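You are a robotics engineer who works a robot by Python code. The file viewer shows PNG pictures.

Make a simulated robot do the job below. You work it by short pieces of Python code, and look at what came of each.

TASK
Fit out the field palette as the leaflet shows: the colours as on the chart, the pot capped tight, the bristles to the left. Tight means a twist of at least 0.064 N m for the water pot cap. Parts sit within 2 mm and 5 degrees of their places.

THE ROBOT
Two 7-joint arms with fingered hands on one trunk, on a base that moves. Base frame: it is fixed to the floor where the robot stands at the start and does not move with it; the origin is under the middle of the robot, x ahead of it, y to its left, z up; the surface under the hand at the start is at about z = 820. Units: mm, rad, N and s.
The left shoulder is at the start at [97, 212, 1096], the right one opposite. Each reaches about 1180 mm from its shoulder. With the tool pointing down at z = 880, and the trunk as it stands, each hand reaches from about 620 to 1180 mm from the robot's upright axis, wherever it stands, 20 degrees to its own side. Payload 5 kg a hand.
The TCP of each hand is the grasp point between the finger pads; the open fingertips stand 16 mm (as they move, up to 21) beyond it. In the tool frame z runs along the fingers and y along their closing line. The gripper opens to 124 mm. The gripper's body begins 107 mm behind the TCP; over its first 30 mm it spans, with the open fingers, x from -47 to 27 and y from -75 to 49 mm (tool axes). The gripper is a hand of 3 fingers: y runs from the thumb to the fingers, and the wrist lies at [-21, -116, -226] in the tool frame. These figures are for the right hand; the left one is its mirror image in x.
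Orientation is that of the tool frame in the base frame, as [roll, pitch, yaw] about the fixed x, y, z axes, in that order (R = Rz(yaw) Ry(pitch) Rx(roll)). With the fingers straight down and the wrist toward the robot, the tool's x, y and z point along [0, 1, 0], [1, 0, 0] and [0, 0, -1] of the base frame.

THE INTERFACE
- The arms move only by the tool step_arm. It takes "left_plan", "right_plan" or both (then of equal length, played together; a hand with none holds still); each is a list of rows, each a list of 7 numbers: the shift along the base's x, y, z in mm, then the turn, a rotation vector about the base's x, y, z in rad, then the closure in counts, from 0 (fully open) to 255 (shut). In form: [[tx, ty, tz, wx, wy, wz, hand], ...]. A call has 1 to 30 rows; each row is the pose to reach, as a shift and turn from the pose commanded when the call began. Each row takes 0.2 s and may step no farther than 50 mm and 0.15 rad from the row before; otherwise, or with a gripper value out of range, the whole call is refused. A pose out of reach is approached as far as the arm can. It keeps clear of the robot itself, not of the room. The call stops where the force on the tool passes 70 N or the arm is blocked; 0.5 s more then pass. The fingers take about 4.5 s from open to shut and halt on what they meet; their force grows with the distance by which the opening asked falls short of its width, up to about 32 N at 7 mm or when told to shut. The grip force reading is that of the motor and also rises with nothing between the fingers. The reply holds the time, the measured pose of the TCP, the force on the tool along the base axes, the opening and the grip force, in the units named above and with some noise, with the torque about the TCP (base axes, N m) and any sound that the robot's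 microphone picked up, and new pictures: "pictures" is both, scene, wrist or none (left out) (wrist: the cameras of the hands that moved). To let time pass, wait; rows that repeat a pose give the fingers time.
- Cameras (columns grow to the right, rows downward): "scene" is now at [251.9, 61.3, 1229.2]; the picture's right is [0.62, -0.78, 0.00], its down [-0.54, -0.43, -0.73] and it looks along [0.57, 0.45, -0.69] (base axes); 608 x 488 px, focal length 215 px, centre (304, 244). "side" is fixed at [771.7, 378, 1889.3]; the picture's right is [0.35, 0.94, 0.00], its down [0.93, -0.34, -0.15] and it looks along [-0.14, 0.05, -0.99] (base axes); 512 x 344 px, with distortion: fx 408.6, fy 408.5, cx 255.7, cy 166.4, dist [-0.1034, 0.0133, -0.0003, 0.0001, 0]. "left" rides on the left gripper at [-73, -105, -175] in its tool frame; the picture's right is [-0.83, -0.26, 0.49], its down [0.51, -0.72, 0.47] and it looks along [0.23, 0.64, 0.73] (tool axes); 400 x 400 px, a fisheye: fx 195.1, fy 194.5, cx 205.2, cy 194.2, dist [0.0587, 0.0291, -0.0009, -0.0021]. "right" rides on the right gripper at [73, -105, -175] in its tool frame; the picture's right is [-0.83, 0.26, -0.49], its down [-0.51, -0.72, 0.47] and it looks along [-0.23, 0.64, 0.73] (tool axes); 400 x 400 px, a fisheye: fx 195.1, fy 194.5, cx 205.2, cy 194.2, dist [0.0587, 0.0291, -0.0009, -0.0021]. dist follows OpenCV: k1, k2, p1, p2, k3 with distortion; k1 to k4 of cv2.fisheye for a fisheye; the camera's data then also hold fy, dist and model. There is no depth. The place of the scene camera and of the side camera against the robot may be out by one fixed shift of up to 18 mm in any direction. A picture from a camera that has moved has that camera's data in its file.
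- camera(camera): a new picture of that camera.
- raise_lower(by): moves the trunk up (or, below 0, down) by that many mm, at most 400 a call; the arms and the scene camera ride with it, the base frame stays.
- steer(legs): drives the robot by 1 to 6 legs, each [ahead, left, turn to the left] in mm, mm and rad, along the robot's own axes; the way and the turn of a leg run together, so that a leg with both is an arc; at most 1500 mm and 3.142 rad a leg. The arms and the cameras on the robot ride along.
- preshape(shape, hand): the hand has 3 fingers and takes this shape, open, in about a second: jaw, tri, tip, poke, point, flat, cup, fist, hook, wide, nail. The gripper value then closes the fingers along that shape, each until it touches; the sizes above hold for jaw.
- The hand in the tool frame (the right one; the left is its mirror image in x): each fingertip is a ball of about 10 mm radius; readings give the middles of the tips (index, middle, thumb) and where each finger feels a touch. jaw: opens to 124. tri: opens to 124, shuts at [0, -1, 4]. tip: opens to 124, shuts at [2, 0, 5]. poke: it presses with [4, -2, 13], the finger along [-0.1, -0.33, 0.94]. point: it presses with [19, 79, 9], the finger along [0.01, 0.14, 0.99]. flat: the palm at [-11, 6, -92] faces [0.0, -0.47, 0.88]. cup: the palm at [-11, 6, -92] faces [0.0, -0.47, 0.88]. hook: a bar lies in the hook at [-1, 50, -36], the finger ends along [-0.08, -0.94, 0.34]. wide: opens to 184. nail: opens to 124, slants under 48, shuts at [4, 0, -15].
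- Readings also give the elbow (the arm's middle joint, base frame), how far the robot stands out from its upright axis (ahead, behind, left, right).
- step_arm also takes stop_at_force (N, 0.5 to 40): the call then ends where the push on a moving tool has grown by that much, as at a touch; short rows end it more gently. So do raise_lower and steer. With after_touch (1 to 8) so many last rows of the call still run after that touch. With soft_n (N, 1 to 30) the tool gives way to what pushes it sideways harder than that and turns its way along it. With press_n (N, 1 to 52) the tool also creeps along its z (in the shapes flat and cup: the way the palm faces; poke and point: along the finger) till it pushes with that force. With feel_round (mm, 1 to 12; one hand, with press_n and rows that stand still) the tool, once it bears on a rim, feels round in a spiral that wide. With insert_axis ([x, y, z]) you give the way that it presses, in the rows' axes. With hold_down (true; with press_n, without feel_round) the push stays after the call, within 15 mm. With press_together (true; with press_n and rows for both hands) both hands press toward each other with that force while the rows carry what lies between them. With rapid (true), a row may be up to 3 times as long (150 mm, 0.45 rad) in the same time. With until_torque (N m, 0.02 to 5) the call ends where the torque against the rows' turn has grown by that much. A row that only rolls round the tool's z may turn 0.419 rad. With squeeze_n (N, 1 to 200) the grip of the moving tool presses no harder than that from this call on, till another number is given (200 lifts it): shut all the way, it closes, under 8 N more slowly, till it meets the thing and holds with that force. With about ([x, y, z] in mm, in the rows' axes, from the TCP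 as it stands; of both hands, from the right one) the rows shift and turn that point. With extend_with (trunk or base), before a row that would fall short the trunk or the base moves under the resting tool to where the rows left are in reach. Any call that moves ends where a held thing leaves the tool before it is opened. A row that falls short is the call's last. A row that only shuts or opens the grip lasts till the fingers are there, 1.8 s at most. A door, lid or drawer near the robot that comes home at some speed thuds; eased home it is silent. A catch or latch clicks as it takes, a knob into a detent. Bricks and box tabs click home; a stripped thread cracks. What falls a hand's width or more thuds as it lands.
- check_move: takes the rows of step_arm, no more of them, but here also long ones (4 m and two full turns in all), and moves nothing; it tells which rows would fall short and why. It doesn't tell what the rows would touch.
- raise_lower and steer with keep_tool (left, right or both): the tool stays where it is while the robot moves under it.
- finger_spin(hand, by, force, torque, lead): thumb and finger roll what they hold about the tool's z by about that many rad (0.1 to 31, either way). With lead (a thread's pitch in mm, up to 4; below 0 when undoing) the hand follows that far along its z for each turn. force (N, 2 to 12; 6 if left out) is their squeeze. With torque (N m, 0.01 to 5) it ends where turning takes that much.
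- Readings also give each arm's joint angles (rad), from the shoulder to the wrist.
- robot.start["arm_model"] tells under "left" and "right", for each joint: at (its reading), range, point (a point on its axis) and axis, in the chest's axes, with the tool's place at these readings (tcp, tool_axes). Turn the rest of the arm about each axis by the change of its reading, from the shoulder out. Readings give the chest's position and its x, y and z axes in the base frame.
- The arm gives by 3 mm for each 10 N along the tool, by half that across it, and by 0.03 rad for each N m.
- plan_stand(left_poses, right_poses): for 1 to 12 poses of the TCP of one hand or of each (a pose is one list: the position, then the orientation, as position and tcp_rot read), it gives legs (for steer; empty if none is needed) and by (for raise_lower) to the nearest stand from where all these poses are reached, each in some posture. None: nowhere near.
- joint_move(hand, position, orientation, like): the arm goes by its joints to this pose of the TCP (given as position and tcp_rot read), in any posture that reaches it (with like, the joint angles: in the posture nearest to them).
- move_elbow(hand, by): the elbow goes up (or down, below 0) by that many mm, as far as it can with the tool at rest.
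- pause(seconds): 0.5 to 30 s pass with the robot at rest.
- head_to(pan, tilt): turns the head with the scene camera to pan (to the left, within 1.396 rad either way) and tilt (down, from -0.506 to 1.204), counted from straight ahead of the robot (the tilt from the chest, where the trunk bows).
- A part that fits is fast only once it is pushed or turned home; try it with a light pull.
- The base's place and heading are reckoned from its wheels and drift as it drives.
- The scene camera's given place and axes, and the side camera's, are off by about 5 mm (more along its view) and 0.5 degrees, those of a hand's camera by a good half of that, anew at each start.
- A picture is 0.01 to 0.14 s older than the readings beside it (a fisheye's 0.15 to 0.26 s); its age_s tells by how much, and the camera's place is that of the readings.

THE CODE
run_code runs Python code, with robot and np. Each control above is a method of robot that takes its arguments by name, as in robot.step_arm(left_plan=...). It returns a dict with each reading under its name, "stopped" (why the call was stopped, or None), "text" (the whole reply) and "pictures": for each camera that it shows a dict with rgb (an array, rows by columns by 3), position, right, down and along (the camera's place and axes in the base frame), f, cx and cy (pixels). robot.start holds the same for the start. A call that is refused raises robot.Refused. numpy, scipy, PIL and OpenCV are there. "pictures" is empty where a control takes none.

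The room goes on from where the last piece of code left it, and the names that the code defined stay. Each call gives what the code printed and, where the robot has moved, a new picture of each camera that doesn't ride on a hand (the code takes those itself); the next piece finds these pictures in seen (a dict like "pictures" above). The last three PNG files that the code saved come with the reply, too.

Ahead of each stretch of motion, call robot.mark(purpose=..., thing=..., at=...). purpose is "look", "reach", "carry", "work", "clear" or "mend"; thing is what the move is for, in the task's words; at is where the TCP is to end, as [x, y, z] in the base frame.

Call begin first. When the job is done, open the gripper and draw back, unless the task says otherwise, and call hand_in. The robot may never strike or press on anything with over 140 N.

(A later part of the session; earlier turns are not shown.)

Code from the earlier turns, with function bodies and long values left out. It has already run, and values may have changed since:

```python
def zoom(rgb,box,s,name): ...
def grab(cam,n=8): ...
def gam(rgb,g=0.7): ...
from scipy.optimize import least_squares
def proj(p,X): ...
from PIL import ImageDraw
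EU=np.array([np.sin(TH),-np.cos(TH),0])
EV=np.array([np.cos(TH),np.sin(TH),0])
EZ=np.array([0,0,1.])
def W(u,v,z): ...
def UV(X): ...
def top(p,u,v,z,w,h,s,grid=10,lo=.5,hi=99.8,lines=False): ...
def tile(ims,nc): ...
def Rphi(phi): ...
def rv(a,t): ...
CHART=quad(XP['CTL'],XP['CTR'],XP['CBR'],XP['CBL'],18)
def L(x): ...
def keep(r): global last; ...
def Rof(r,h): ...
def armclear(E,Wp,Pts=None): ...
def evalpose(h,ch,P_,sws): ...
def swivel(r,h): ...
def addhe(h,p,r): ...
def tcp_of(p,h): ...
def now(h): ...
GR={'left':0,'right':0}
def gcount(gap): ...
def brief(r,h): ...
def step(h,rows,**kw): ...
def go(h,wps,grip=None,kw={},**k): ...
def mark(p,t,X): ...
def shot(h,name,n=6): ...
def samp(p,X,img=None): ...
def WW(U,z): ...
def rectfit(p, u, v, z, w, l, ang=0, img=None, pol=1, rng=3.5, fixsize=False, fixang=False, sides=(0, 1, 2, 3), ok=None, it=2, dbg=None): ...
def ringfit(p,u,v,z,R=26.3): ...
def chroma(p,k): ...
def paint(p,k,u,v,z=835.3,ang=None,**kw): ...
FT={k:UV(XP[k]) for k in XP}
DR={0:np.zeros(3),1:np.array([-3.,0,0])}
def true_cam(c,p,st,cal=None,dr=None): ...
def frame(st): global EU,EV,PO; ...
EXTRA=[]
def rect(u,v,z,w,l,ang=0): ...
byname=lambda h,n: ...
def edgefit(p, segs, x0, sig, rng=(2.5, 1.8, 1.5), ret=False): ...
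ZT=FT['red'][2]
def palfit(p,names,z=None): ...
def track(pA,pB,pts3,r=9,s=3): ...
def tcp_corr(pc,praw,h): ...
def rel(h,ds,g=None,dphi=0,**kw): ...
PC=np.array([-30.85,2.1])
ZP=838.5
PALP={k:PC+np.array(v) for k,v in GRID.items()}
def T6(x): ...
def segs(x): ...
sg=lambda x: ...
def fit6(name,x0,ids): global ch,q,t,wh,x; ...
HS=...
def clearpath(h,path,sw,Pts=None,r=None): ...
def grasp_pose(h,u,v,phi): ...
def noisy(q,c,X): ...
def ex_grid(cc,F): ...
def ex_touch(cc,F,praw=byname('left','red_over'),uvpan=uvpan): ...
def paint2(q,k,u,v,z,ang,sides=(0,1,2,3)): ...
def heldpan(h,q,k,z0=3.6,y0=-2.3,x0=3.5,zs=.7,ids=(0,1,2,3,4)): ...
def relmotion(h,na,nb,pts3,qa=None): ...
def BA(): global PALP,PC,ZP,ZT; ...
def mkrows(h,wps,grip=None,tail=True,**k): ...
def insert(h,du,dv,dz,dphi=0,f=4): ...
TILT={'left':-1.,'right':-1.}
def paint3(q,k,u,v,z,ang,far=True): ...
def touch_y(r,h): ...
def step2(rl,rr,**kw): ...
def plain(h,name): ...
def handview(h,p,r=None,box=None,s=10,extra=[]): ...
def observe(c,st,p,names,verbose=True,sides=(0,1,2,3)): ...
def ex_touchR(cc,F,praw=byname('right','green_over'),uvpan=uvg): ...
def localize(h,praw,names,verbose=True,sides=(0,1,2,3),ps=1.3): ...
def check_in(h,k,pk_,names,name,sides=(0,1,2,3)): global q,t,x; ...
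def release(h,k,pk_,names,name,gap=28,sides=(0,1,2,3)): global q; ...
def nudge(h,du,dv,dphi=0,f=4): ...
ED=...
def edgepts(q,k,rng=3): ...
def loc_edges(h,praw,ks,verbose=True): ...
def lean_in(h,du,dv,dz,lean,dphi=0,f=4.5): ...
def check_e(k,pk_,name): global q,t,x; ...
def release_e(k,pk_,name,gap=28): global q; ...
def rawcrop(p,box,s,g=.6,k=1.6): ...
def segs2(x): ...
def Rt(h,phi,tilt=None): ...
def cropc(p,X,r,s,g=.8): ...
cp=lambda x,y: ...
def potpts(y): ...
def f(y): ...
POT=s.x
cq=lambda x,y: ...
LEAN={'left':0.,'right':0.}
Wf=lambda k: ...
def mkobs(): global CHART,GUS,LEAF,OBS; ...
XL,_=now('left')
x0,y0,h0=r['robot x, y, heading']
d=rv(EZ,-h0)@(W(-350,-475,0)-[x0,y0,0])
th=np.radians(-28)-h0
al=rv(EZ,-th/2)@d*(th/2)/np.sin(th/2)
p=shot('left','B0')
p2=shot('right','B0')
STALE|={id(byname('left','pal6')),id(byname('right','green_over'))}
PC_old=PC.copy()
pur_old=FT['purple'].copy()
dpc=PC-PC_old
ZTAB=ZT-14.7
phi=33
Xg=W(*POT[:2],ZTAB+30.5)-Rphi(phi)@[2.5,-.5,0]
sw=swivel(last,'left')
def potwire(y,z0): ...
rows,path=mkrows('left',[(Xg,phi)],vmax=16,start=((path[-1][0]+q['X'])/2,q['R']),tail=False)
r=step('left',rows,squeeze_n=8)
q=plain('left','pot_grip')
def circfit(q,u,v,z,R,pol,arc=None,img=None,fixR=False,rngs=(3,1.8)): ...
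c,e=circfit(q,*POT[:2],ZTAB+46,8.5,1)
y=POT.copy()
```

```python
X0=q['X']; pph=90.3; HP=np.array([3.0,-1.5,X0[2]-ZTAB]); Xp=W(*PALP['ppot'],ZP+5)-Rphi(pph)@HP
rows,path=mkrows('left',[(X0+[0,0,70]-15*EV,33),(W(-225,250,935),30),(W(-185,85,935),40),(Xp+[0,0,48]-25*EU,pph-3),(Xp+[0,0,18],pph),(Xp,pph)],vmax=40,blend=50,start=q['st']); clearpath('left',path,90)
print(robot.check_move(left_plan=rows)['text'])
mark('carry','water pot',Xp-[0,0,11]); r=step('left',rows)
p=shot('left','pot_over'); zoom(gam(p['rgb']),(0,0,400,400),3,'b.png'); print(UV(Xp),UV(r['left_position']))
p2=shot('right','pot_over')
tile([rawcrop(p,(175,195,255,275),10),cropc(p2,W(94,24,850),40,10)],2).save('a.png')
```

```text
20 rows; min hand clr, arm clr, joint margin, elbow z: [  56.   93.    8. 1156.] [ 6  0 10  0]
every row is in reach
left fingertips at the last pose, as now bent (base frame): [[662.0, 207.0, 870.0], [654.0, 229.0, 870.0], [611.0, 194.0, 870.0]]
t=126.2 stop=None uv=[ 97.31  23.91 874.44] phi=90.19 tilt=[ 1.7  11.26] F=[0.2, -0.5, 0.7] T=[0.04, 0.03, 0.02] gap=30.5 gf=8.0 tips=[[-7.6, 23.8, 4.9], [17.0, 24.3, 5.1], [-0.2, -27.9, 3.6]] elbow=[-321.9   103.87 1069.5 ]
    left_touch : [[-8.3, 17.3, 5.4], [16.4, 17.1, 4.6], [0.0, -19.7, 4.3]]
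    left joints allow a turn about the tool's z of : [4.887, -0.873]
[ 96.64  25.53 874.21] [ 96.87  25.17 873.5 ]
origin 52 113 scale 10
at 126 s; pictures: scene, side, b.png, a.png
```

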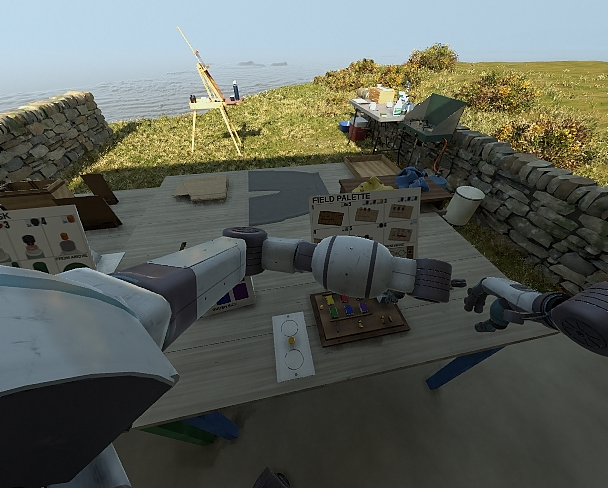

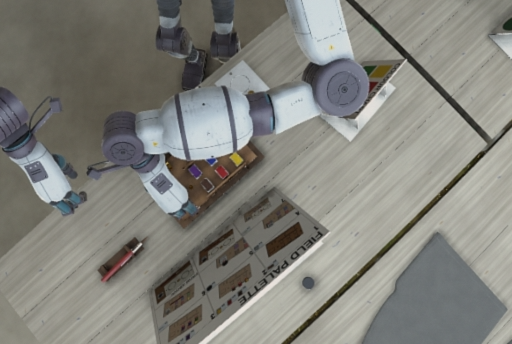

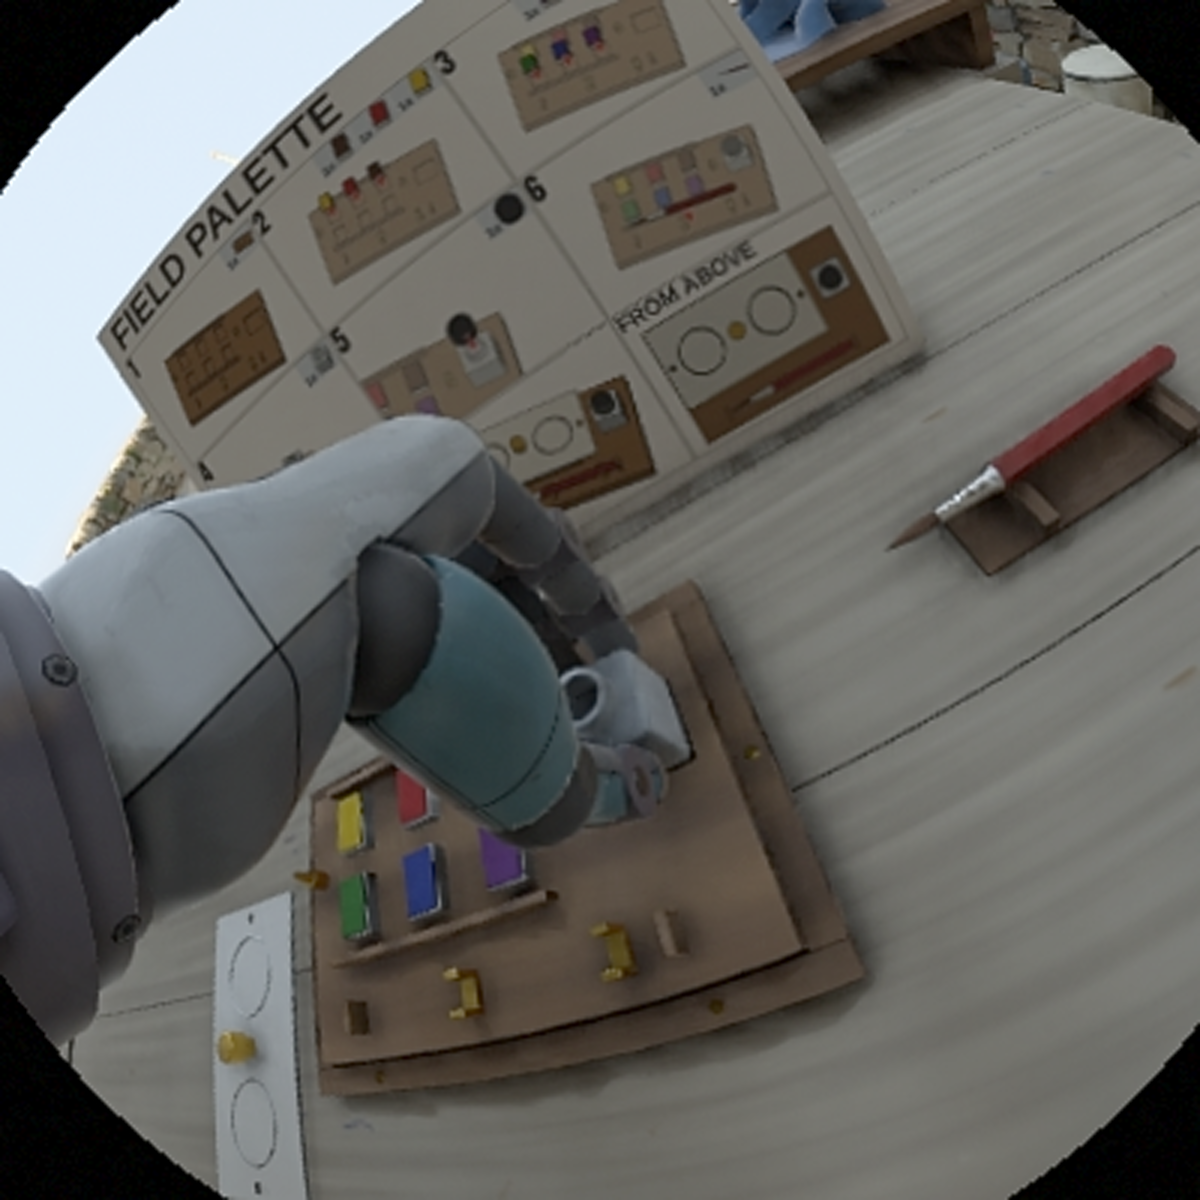

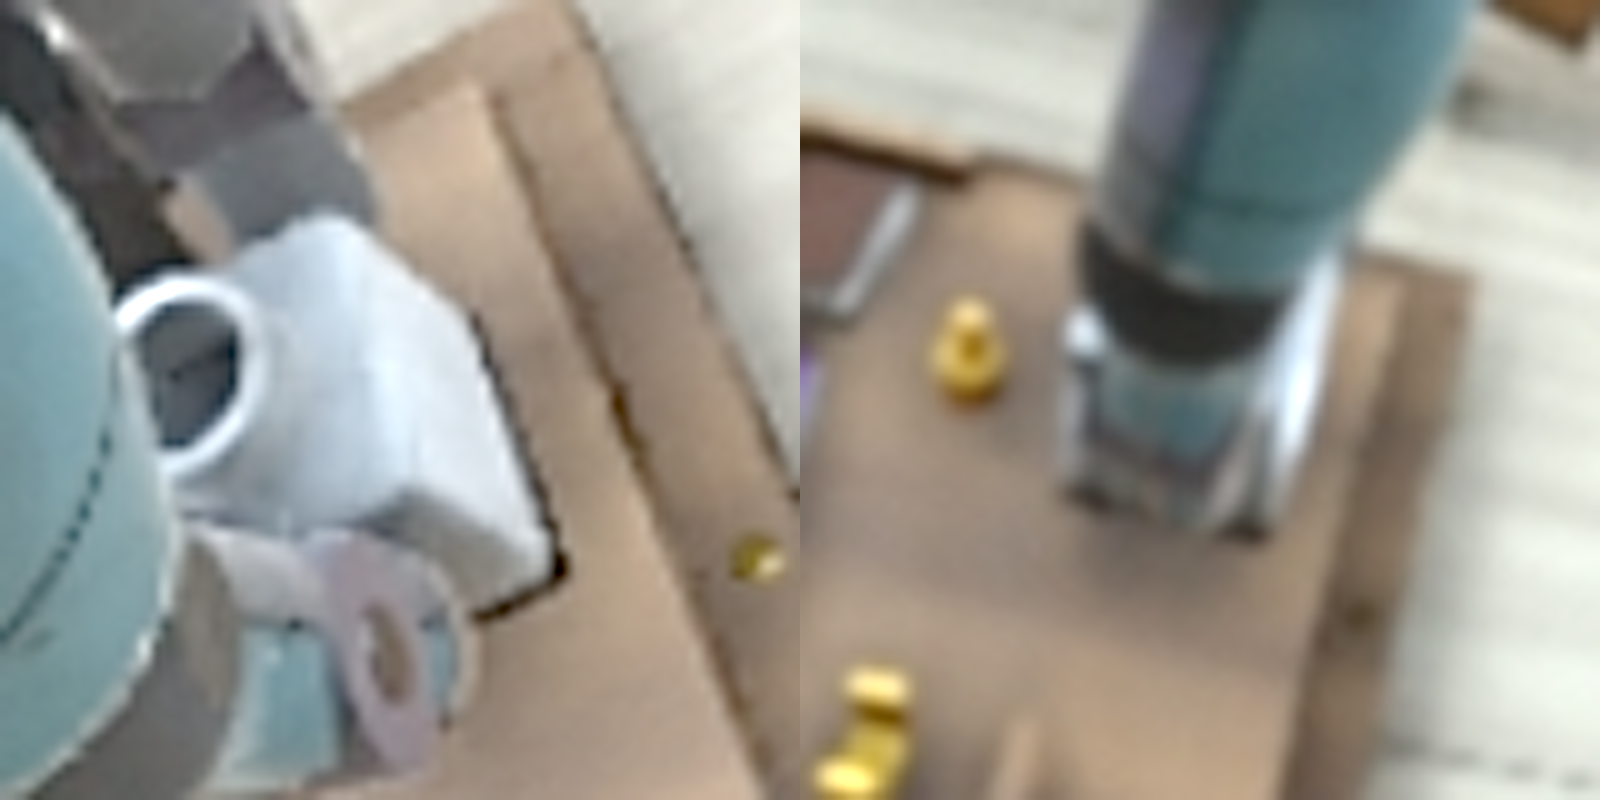

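```python
q=localize('left',byname('left','pot_over'),['sgreen','sblue','syellow','ringN'],ps=.8); QPOT=q
def potedges(q):
    zb=q['X'][2]-HP[2]; bl=q['rgbf'][...,2]; rd=q['rgbf'][...,0]
    def S(x,z,hw,img,pol,m):
        a=np.radians(x[2]); e1=np.array([np.cos(a),np.sin(a)]); e2=np.array([-e1[1],e1[0]]); t=lambda a,b:W(*(x[:2]+a*e1+b*e2),z)
        return [(t(hw,-16),t(hw,m),t(0,0),img,pol),(t(10,-hw),t(16,-hw),t(0,0),img,pol)]
    a,sa,_=edgefit(q,lambda x:S(x,zb,18.55,bl,-1,15),[*PALP['ppot'],0],np.array([3,3,3]),rng=(1.5,1.2,1.2))
    b,sb,_=edgefit(q,lambda x:S(x,ZP,19.1,rd,1,12),[*PALP['ppot'],0],np.array([3,3,3]),rng=(1.5,1.2,1.2))
    print('pot',a,sa,'pocket',b,sb,PALP['ppot'],'height',zb-ZP); return a,b,zb
a,b,zb=potedges(q)
c,e=circfit(q,*PALP['ppot'],zb+46,8.5,1,arc=np.arange(-110,110,5)); print('neck',c,e)
handview('left',q,box=(195,210,245,260),s=16,extra=[(rect(a[0],a[1],zb,37.1,37.1,a[2]),'lime'),(rect(b[0],b[1],ZP,38.2,38.2,b[2]),'red')]).save('a.png')
E=np.array(last['left_elbow']); print('elbow to chart',np.linalg.norm(CHART-E,axis=1).min(),swivel(last,'left'),last['left_joint angles'])
```

```text
loc shift [-0.52 -0.41 -0.16] [-0.9  -0.67  1.65] res [ 0.1 -0.3 -0.5 -0.4 -0.1  1.   1.1  0.3] sd [0.31 0.61 0.53] TCP [ 96.8   23.5  874.28] 90.29
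pot [92.85 22.92 -0.23] [0.1  0.25 0.62] pocket [93.06 23.33 -0.57] [0.12 0.29 0.79] [93.65 24.01] height 5.076582090017496
neck [93.47 22.77  8.67] 0.12134892996995639
elbow to chart 126.93591993905783 (np.float64(2.9997267577028013), 62) [1.26, 0.529, -1.276, 1.878, 0.426, -1.972, 1.95]
at 126 s; pictures: a.png
```

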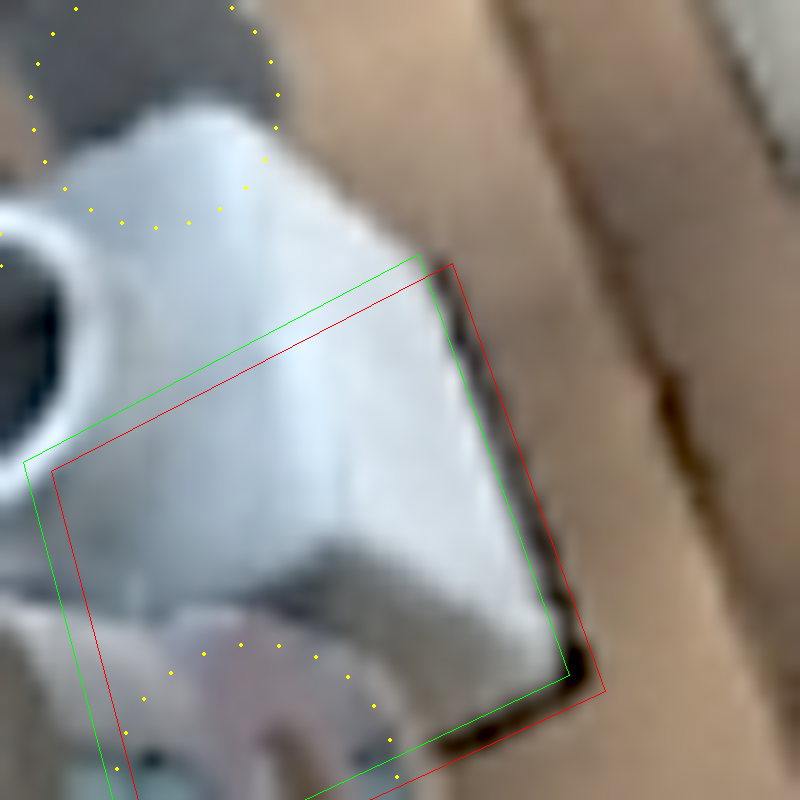

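```python
r=step('left',[L(np.r_[0,0,-z,0,0,0,255]) for z in [1.6,3.2,4.6,6,7.6,9.2,10.6,12,13.2,14.4]],stop_at_force=4)
shot('left','pot_in'); q=localize('left',byname('left','pot_in'),['sgreen','sblue','syellow','ringN'],ps=.8); zb=q['X'][2]-HP[2]; print('bottom',zb-ZP,UV(r['left_position']))
c,e=circfit(q,*PALP['ppot'],zb+46,8.5,1,arc=np.arange(-110,110,5)); print('neck',c,e)
tile([rawcrop(q,(175,195,255,275),10),cropc(shot('right','pot_in'),W(94,24,850),40,10)],2).save('a.png')
```

```text
t=128.1 stop=stopped in row 7 (left hand): the force on the tool changed by as much as was asked; the commanded pose now lies on the row's line, as far along as the tool got uv=[ 96.35  24.14 868.22] phi=90.21 tilt=[ 1.59 11.74] F=[-0.1, -0.4, 1.2] T=[0.01, 0.04, 0.03] gap=30.6 gf=7.9 tips=[[-7.6, 23.8, 4.9], [17.0, 24.3, 5.1], [-0.2, -27.9, 3.6]] elbow=[-320.17  101.99 1068.8 ]
    left_touch : [[-7.2, 16.8, 5.4], [15.7, 17.8, 5.0], [0.6, -20.0, 3.8]]
    left joints allow a turn about the tool's z of : [4.887, -0.873]
    stopped in row 7 (left hand) : the force on the tool changed by as much as was asked; the commanded pose now lies on the row's line, as far along as the tool got
loc shift [ 0.33  0.12 -0.23] [-0.52 -0.68  1.44] res [-0.4 -0.   0.3 -0.7 -0.2  0.4  0.9  0.4] sd [0.31 0.58 0.5 ] TCP [ 96.68  24.25 867.99] 90.3
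bottom -1.2205920387392553 [ 96.65  25.15 869.1 ]
neck [93.09 23.73  8.68] 0.1108082557552148
origin 52 113 scale 10
at 128 s; pictures: scene, side, a.png
```

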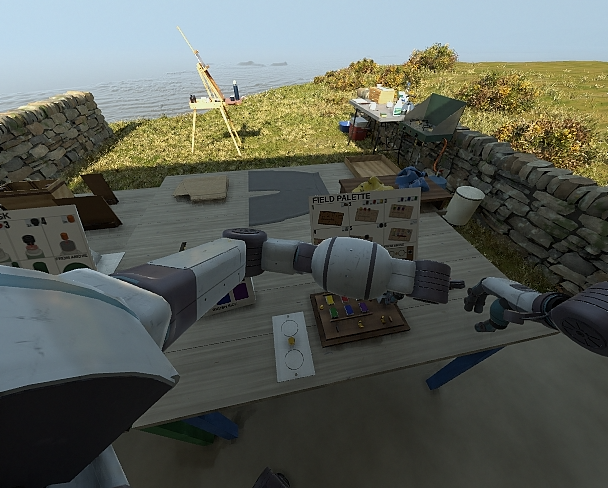

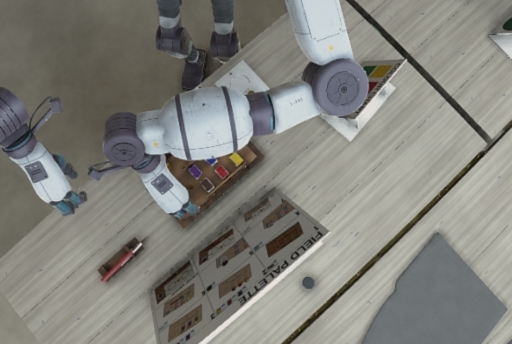

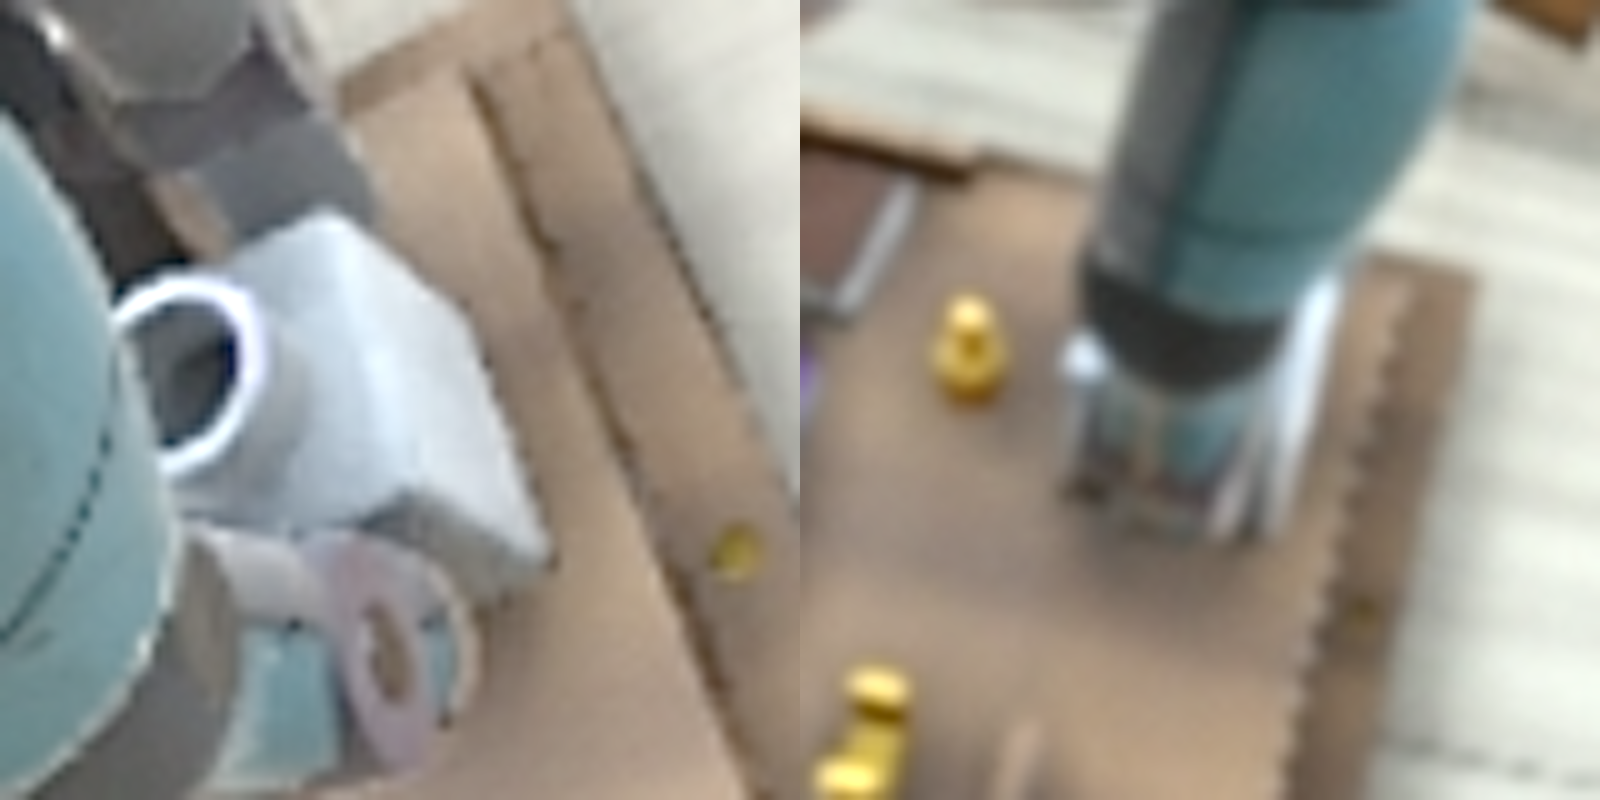

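```python
r=step('left',[L(np.r_[-.5*EU+.5*EV-z*EZ,0,0,0,255]) for z in [-.4,.6,2,3.5,5,6.2,7.4,8.6,9.8]],stop_at_force=4)
shot('left','pot_in2'); q=localize('left',byname('left','pot_in2'),['sgreen','sblue','syellow','ringN'],ps=.8); zb=q['X'][2]-HP[2]; print('bottom',zb-ZP,UV(r['left_position']))
c,e=circfit(q,*PALP['ppot'],zb+46,8.5,1,arc=np.arange(-110,110,5)); print('neck',c,e)
tile([rawcrop(q,(175,195,255,275),10),cropc(shot('right','pot_in2'),W(94,24,850),40,10)],2).save('a.png')
```

```text
t=129.7 stop=stopped in row 6 (left hand): the force on the tool changed by as much as was asked; the commanded pose now lies on the row's line, as far along as the tool got uv=[ 96.07  24.51 867.95] phi=90.22 tilt=[ 1.68 11.88] F=[1.1, -0.2, 0.6] T=[-0.04, 0.0, 0.02] gap=30.5 gf=8.2 tips=[[-7.6, 23.8, 4.9], [17.0, 24.3, 5.1], [-0.2, -27.9, 3.6]] elbow=[-324.37  101.73 1066.5 ]
    left_touch : [[-8.3, 17.4, 5.2], [16.2, 16.7, 5.2], [-0.2, -19.7, 4.4]]
    left joints allow a turn about the tool's z of : [4.887, -0.873]
    stopped in row 6 (left hand) : the force on the tool changed by as much as was asked; the commanded pose now lies on the row's line, as far along as the tool got
loc shift [ 0.25  0.02 -0.22] [-0.46 -0.59  1.78] res [-0.3  0.2  0.3 -1.3 -0.3  0.6  0.7  0.3] sd [0.35 0.58 0.5 ] TCP [ 96.33  24.54 867.73] 90.32
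bottom -1.4825727726079094 [ 96.45  25.44 868.8 ]
neck [92.81 23.9   8.64] 0.08466827303228719
origin 52 113 scale 10
at 130 s; pictures: scene, side, a.png
```

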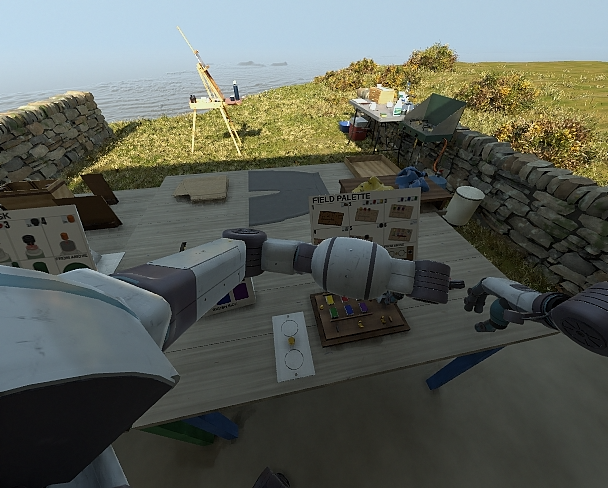

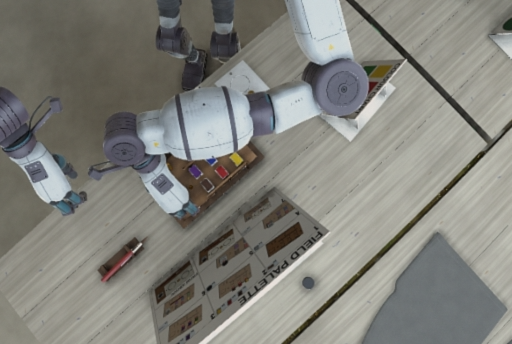

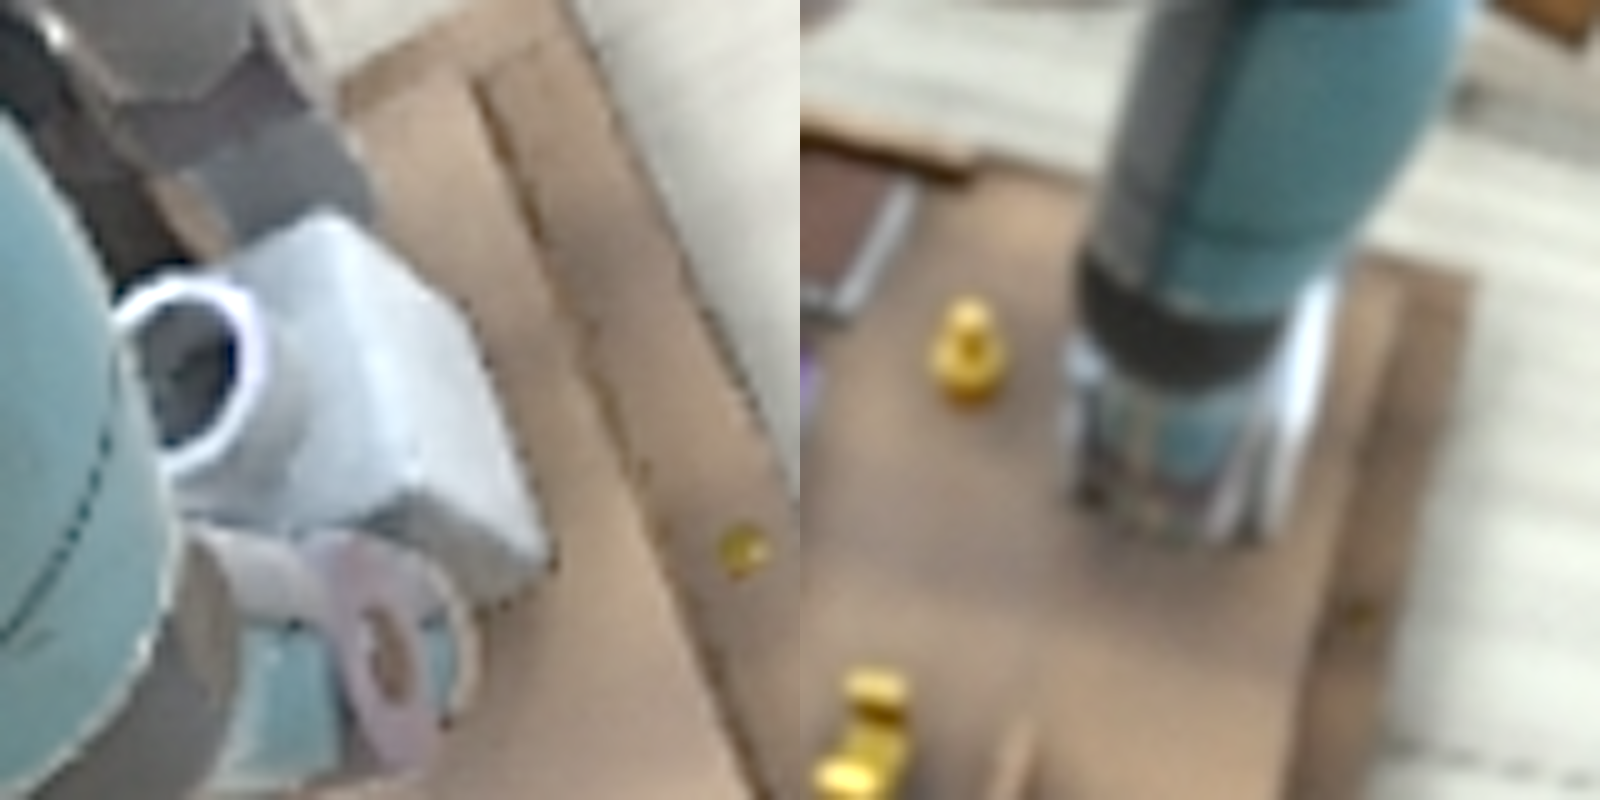

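```python
mark('work','water pot',q['X']-[0,0,6])
r=step('left',[[0,0,0,0,0,0,255]]*3,press_n=6,feel_round=2,squeeze_n=16)
shot('left','pot_in3'); q=localize('left',byname('left','pot_in3'),['sgreen','sblue','syellow','ringN'],ps=.8); zb=q['X'][2]-29.3; print('bottom',zb-ZP,UV(r['left_position']))
c,e=circfit(q,*PALP['ppot'],zb+46,8.5,1,arc=np.arange(-110,110,5)); print('neck',c,e)
tile([rawcrop(q,(175,195,255,275),10),cropc(shot('right','pot_in3'),W(94,24,850),40,10)],2).save('a.png')
```

```text
t=147.2 stop=None uv=[ 94.36  25.21 863.23] phi=90.33 tilt=[ 3.87 12.94] F=[-0.6, -0.9, -0.3] T=[-0.02, -0.01, 0.01] gap=30.6 gf=16.3 tips=[[-9.0, 22.8, 5.3], [15.2, 23.5, 5.3], [0.3, -28.2, 2.5]] elbow=[-326.96   94.15 1051.7 ]
    left_mean force : [-0.13, 0.54, 3.62]
    left_touch : [[-9.1, 15.9, 5.1], [15.4, 16.8, 4.8], [-0.2, -19.7, 4.8]]
    right_mean force : [-0.05, -0.04, 0.03]
    left joints allow a turn about the tool's z of : [4.887, -0.873]
    the left tool went since the first touch : [0.1, 1.4, 1.1]
loc shift [ 0.25 -0.07 -0.84] [-0.99 -1.24  2.68] res [ 0.1 -0.3  0.1 -0.7 -0.7  1.1  1.3  0.4] sd [0.35 0.67 0.61] TCP [ 94.61  25.14 862.39] 90.49
bottom -5.416844200149285 [ 94.72  26.24 864.9 ]
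neck [91.57 23.4   8.6 ] 0.07432607068179387
origin 52 113 scale 10
at 147 s; pictures: scene, side, a.png
```

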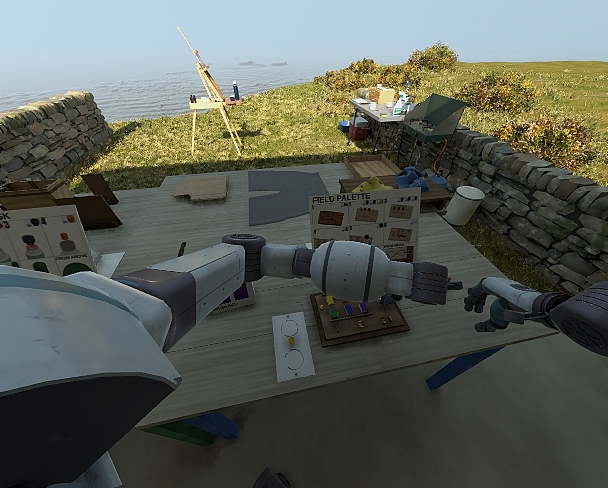

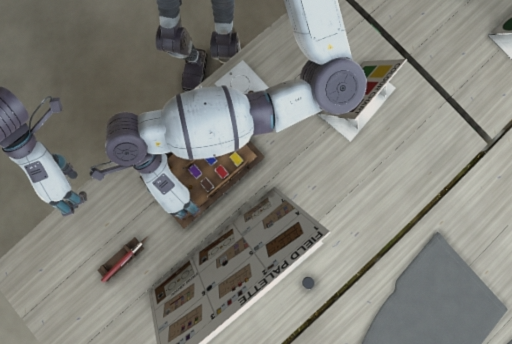

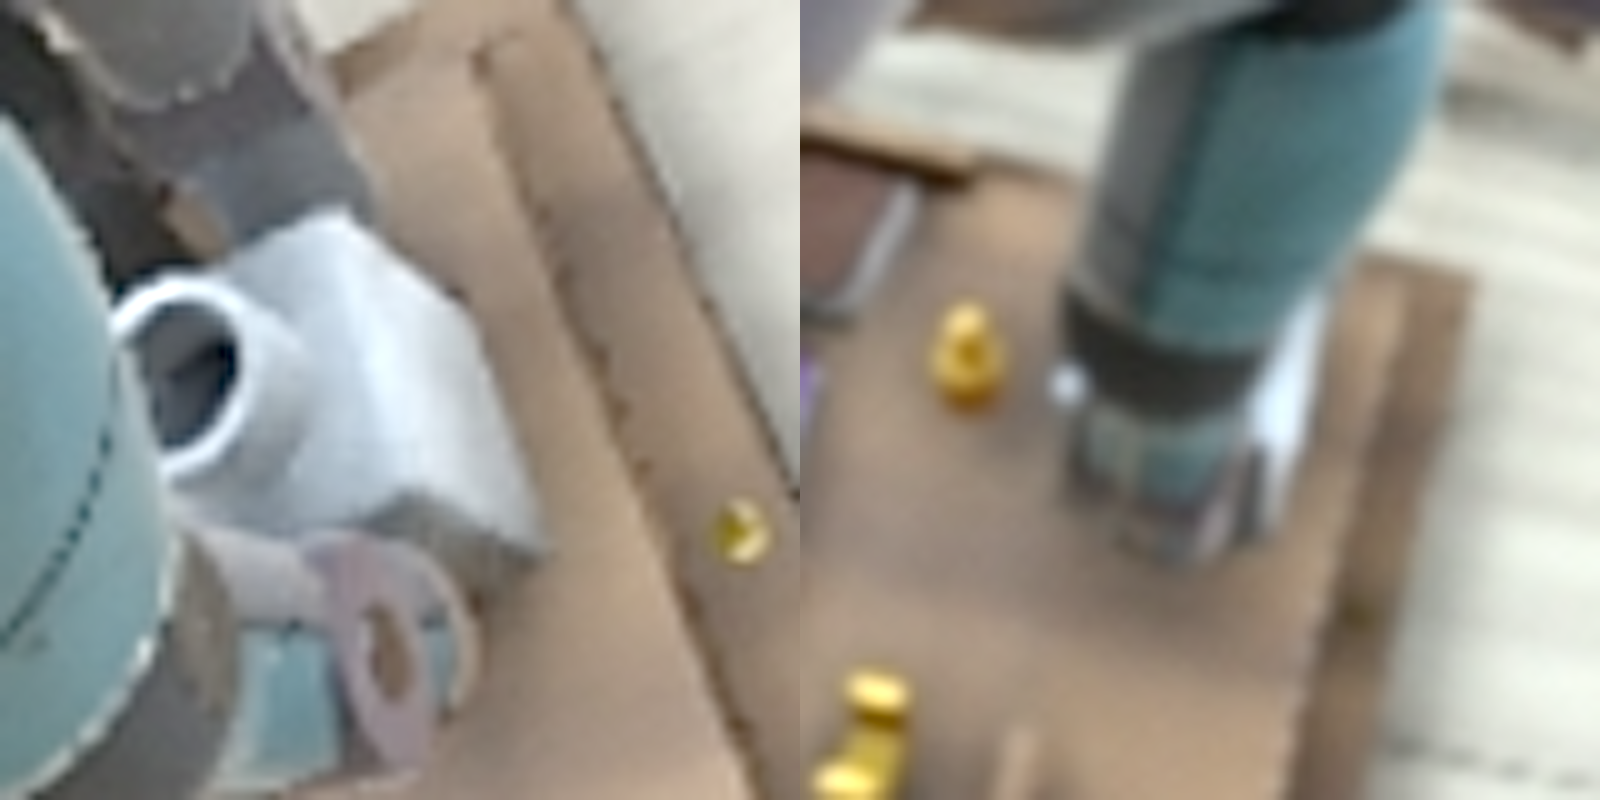

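```python
X0,_=now('left'); mark('clear','water pot',X0+[0,0,75])
rows,path=mkrows('left',[(X0+[0,0,45],90),(X0+[0,0,80]-35*EU,78)],gcount(50),gfrac=(-1,0),blend=30)
r=step('left',[[0,0,0,0,0,0,gcount(50)]]+rows)
p=shot('left','pot_rel'); q=localize('left',byname('left','pot_rel'),['sgreen','syellow','ringN'],ps=.8)
p2=shot('right','pot_rel'); q2=localize('right',byname('right','pot_rel'),['sblue'],ps=.8)
y=POT.copy(); y[:2]=PALP['ppot']; y[2]=0; y[3]=37.1
print(circfit(q,*PALP['ppot'],ZP-6+46,8.6,1),circfit(q2,*PALP['ppot'],ZP-6+46,8.6,1))
def wireview(p,X,r_,s,extra):
    c=proj(p,X); x0=int(min(max(0,round(c[0])-r_),p['rgb'].shape[1]-2*r_)); y0=int(min(max(0,round(c[1])-r_),p['rgb'].shape[0]-2*r_)); I=rawcrop(p,(x0,y0,x0+2*r_,y0+2*r_),s,.8); d=ImageDraw.Draw(I)
    for pl,col in extra: d.line([tuple(a) for a in (proj(p,np.array(list(pl)+[pl[0]]))-[x0,y0]+.5)*s],fill=col)
    return I
wv=potwire(y,ZP-6)[1:]+[(rect(*PALP['ppot'],ZP,38.2,38.2),'lime')]
tile([wireview(q,W(94,24,855),32,12,wv),wireview(q2,W(94,24,855),32,12,wv)],2).save('a.png'); print(swivel(r,'left'),r['left_joint angles'])
```

```text
t=150.1 stop=None uv=[ 59.62  26.51 942.45] phi=78.19 tilt=[ 5.78 16.77] F=[0.6, -0.6, -0.3] T=[-0.01, -0.01, -0.01] gap=48.9 gf=0.0 tips=[[-9.0, 35.0, 5.5], [15.5, 33.7, 5.0], [-0.3, -36.4, 3.1]] elbow=[-366.37  137.03 1105.9 ]
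    left joints allow a turn about the tool's z of : [4.887, -1.047]
loc shift [ 1.16 -0.57 -0.48] [-0.88 -0.14  1.64] res [-0.2 -0.7  0.2  0.3  0.6  0.8] sd [0.39 0.68 0.74] TCP [ 60.78  25.93 941.97] 78.28
loc shift [ 1.02  0.   -0.37] [-0.87 -0.14 -0.59] res [0.3 0.1] sd [0.61 0.85 0.81] TCP [ 245.39 -138.31  959.55] 67.07
(array([92.75, 24.05,  8.63]), 0.1456216790975713) (array([92.43, 24.4 ,  7.22]), 0.1812914511047845)
(np.float64(2.647036922140544), 66) [1.311, 0.656, -1.241, 2.08, 0.485, -1.946, 1.784]
at 150 s; pictures: scene, side, a.png
```

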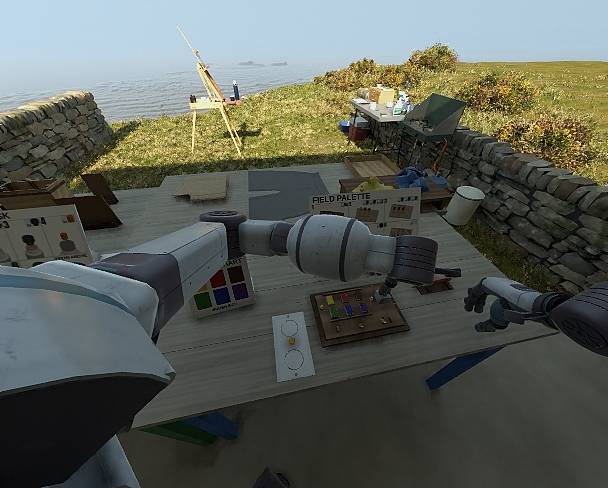

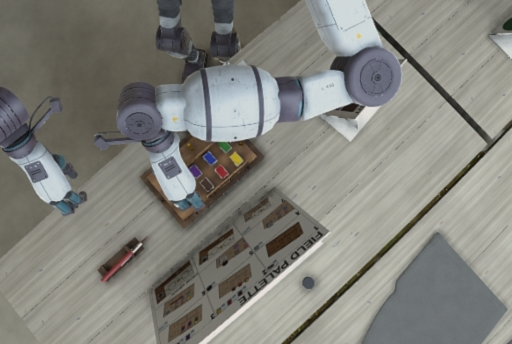

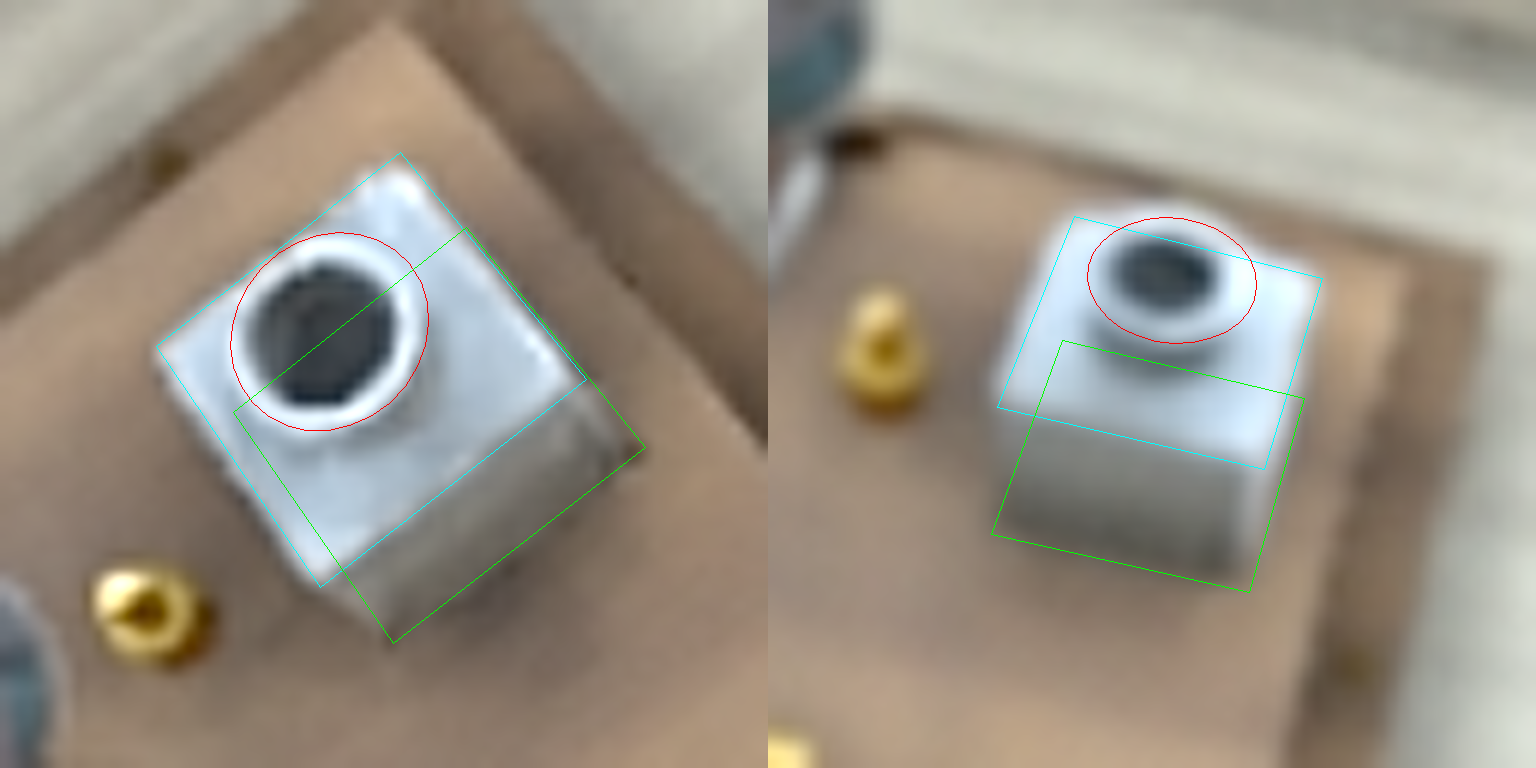

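```python
import inspect
print(TILT,LEAN,GR)
print(HS)
from PIL import Image
ims=[]
for c in ['scene','side','left']:
    p=grab(c,4); ims.append(p)
    Image.fromarray(p['rgb']).resize((p['rgb'].shape[1]*2,p['rgb'].shape[0]*2),Image.LANCZOS).save(f'now_{c}.png')
```

```text
{'left': -1.0, 'right': -1.0} {'left': 0.0, 'right': 0.0} {'left': 152.17741935483872, 'right': 185.08064516129033}
[[   0.  -30.    3.   12.]
 [   0.  -50.  -15.   14.]
 [   0.  -55.  -50.   18.]
 [   0.  -45.  -85.   22.]
 [  -9.   30.    4.   11.]
 [  15.   30.    4.   11.]
 [ -12.   42.  -25.   13.]
 [  20.   42.  -25.   13.]
 [ -14.   45.  -60.   14.]
 [  22.   45.  -60.   14.]
 [ -12.   35. -100.   20.]
 [  25.   35. -100.   20.]
 [  10.  -10. -125.   38.]
 [  15.  -55. -150.   38.]
 [  21.  -85. -185.   42.]
 [ -73. -105. -175.   24.]
 [ -35.  -95. -175.   16.]]
at 150 s; pictures: now_scene.png, now_side.png, now_left.png
```

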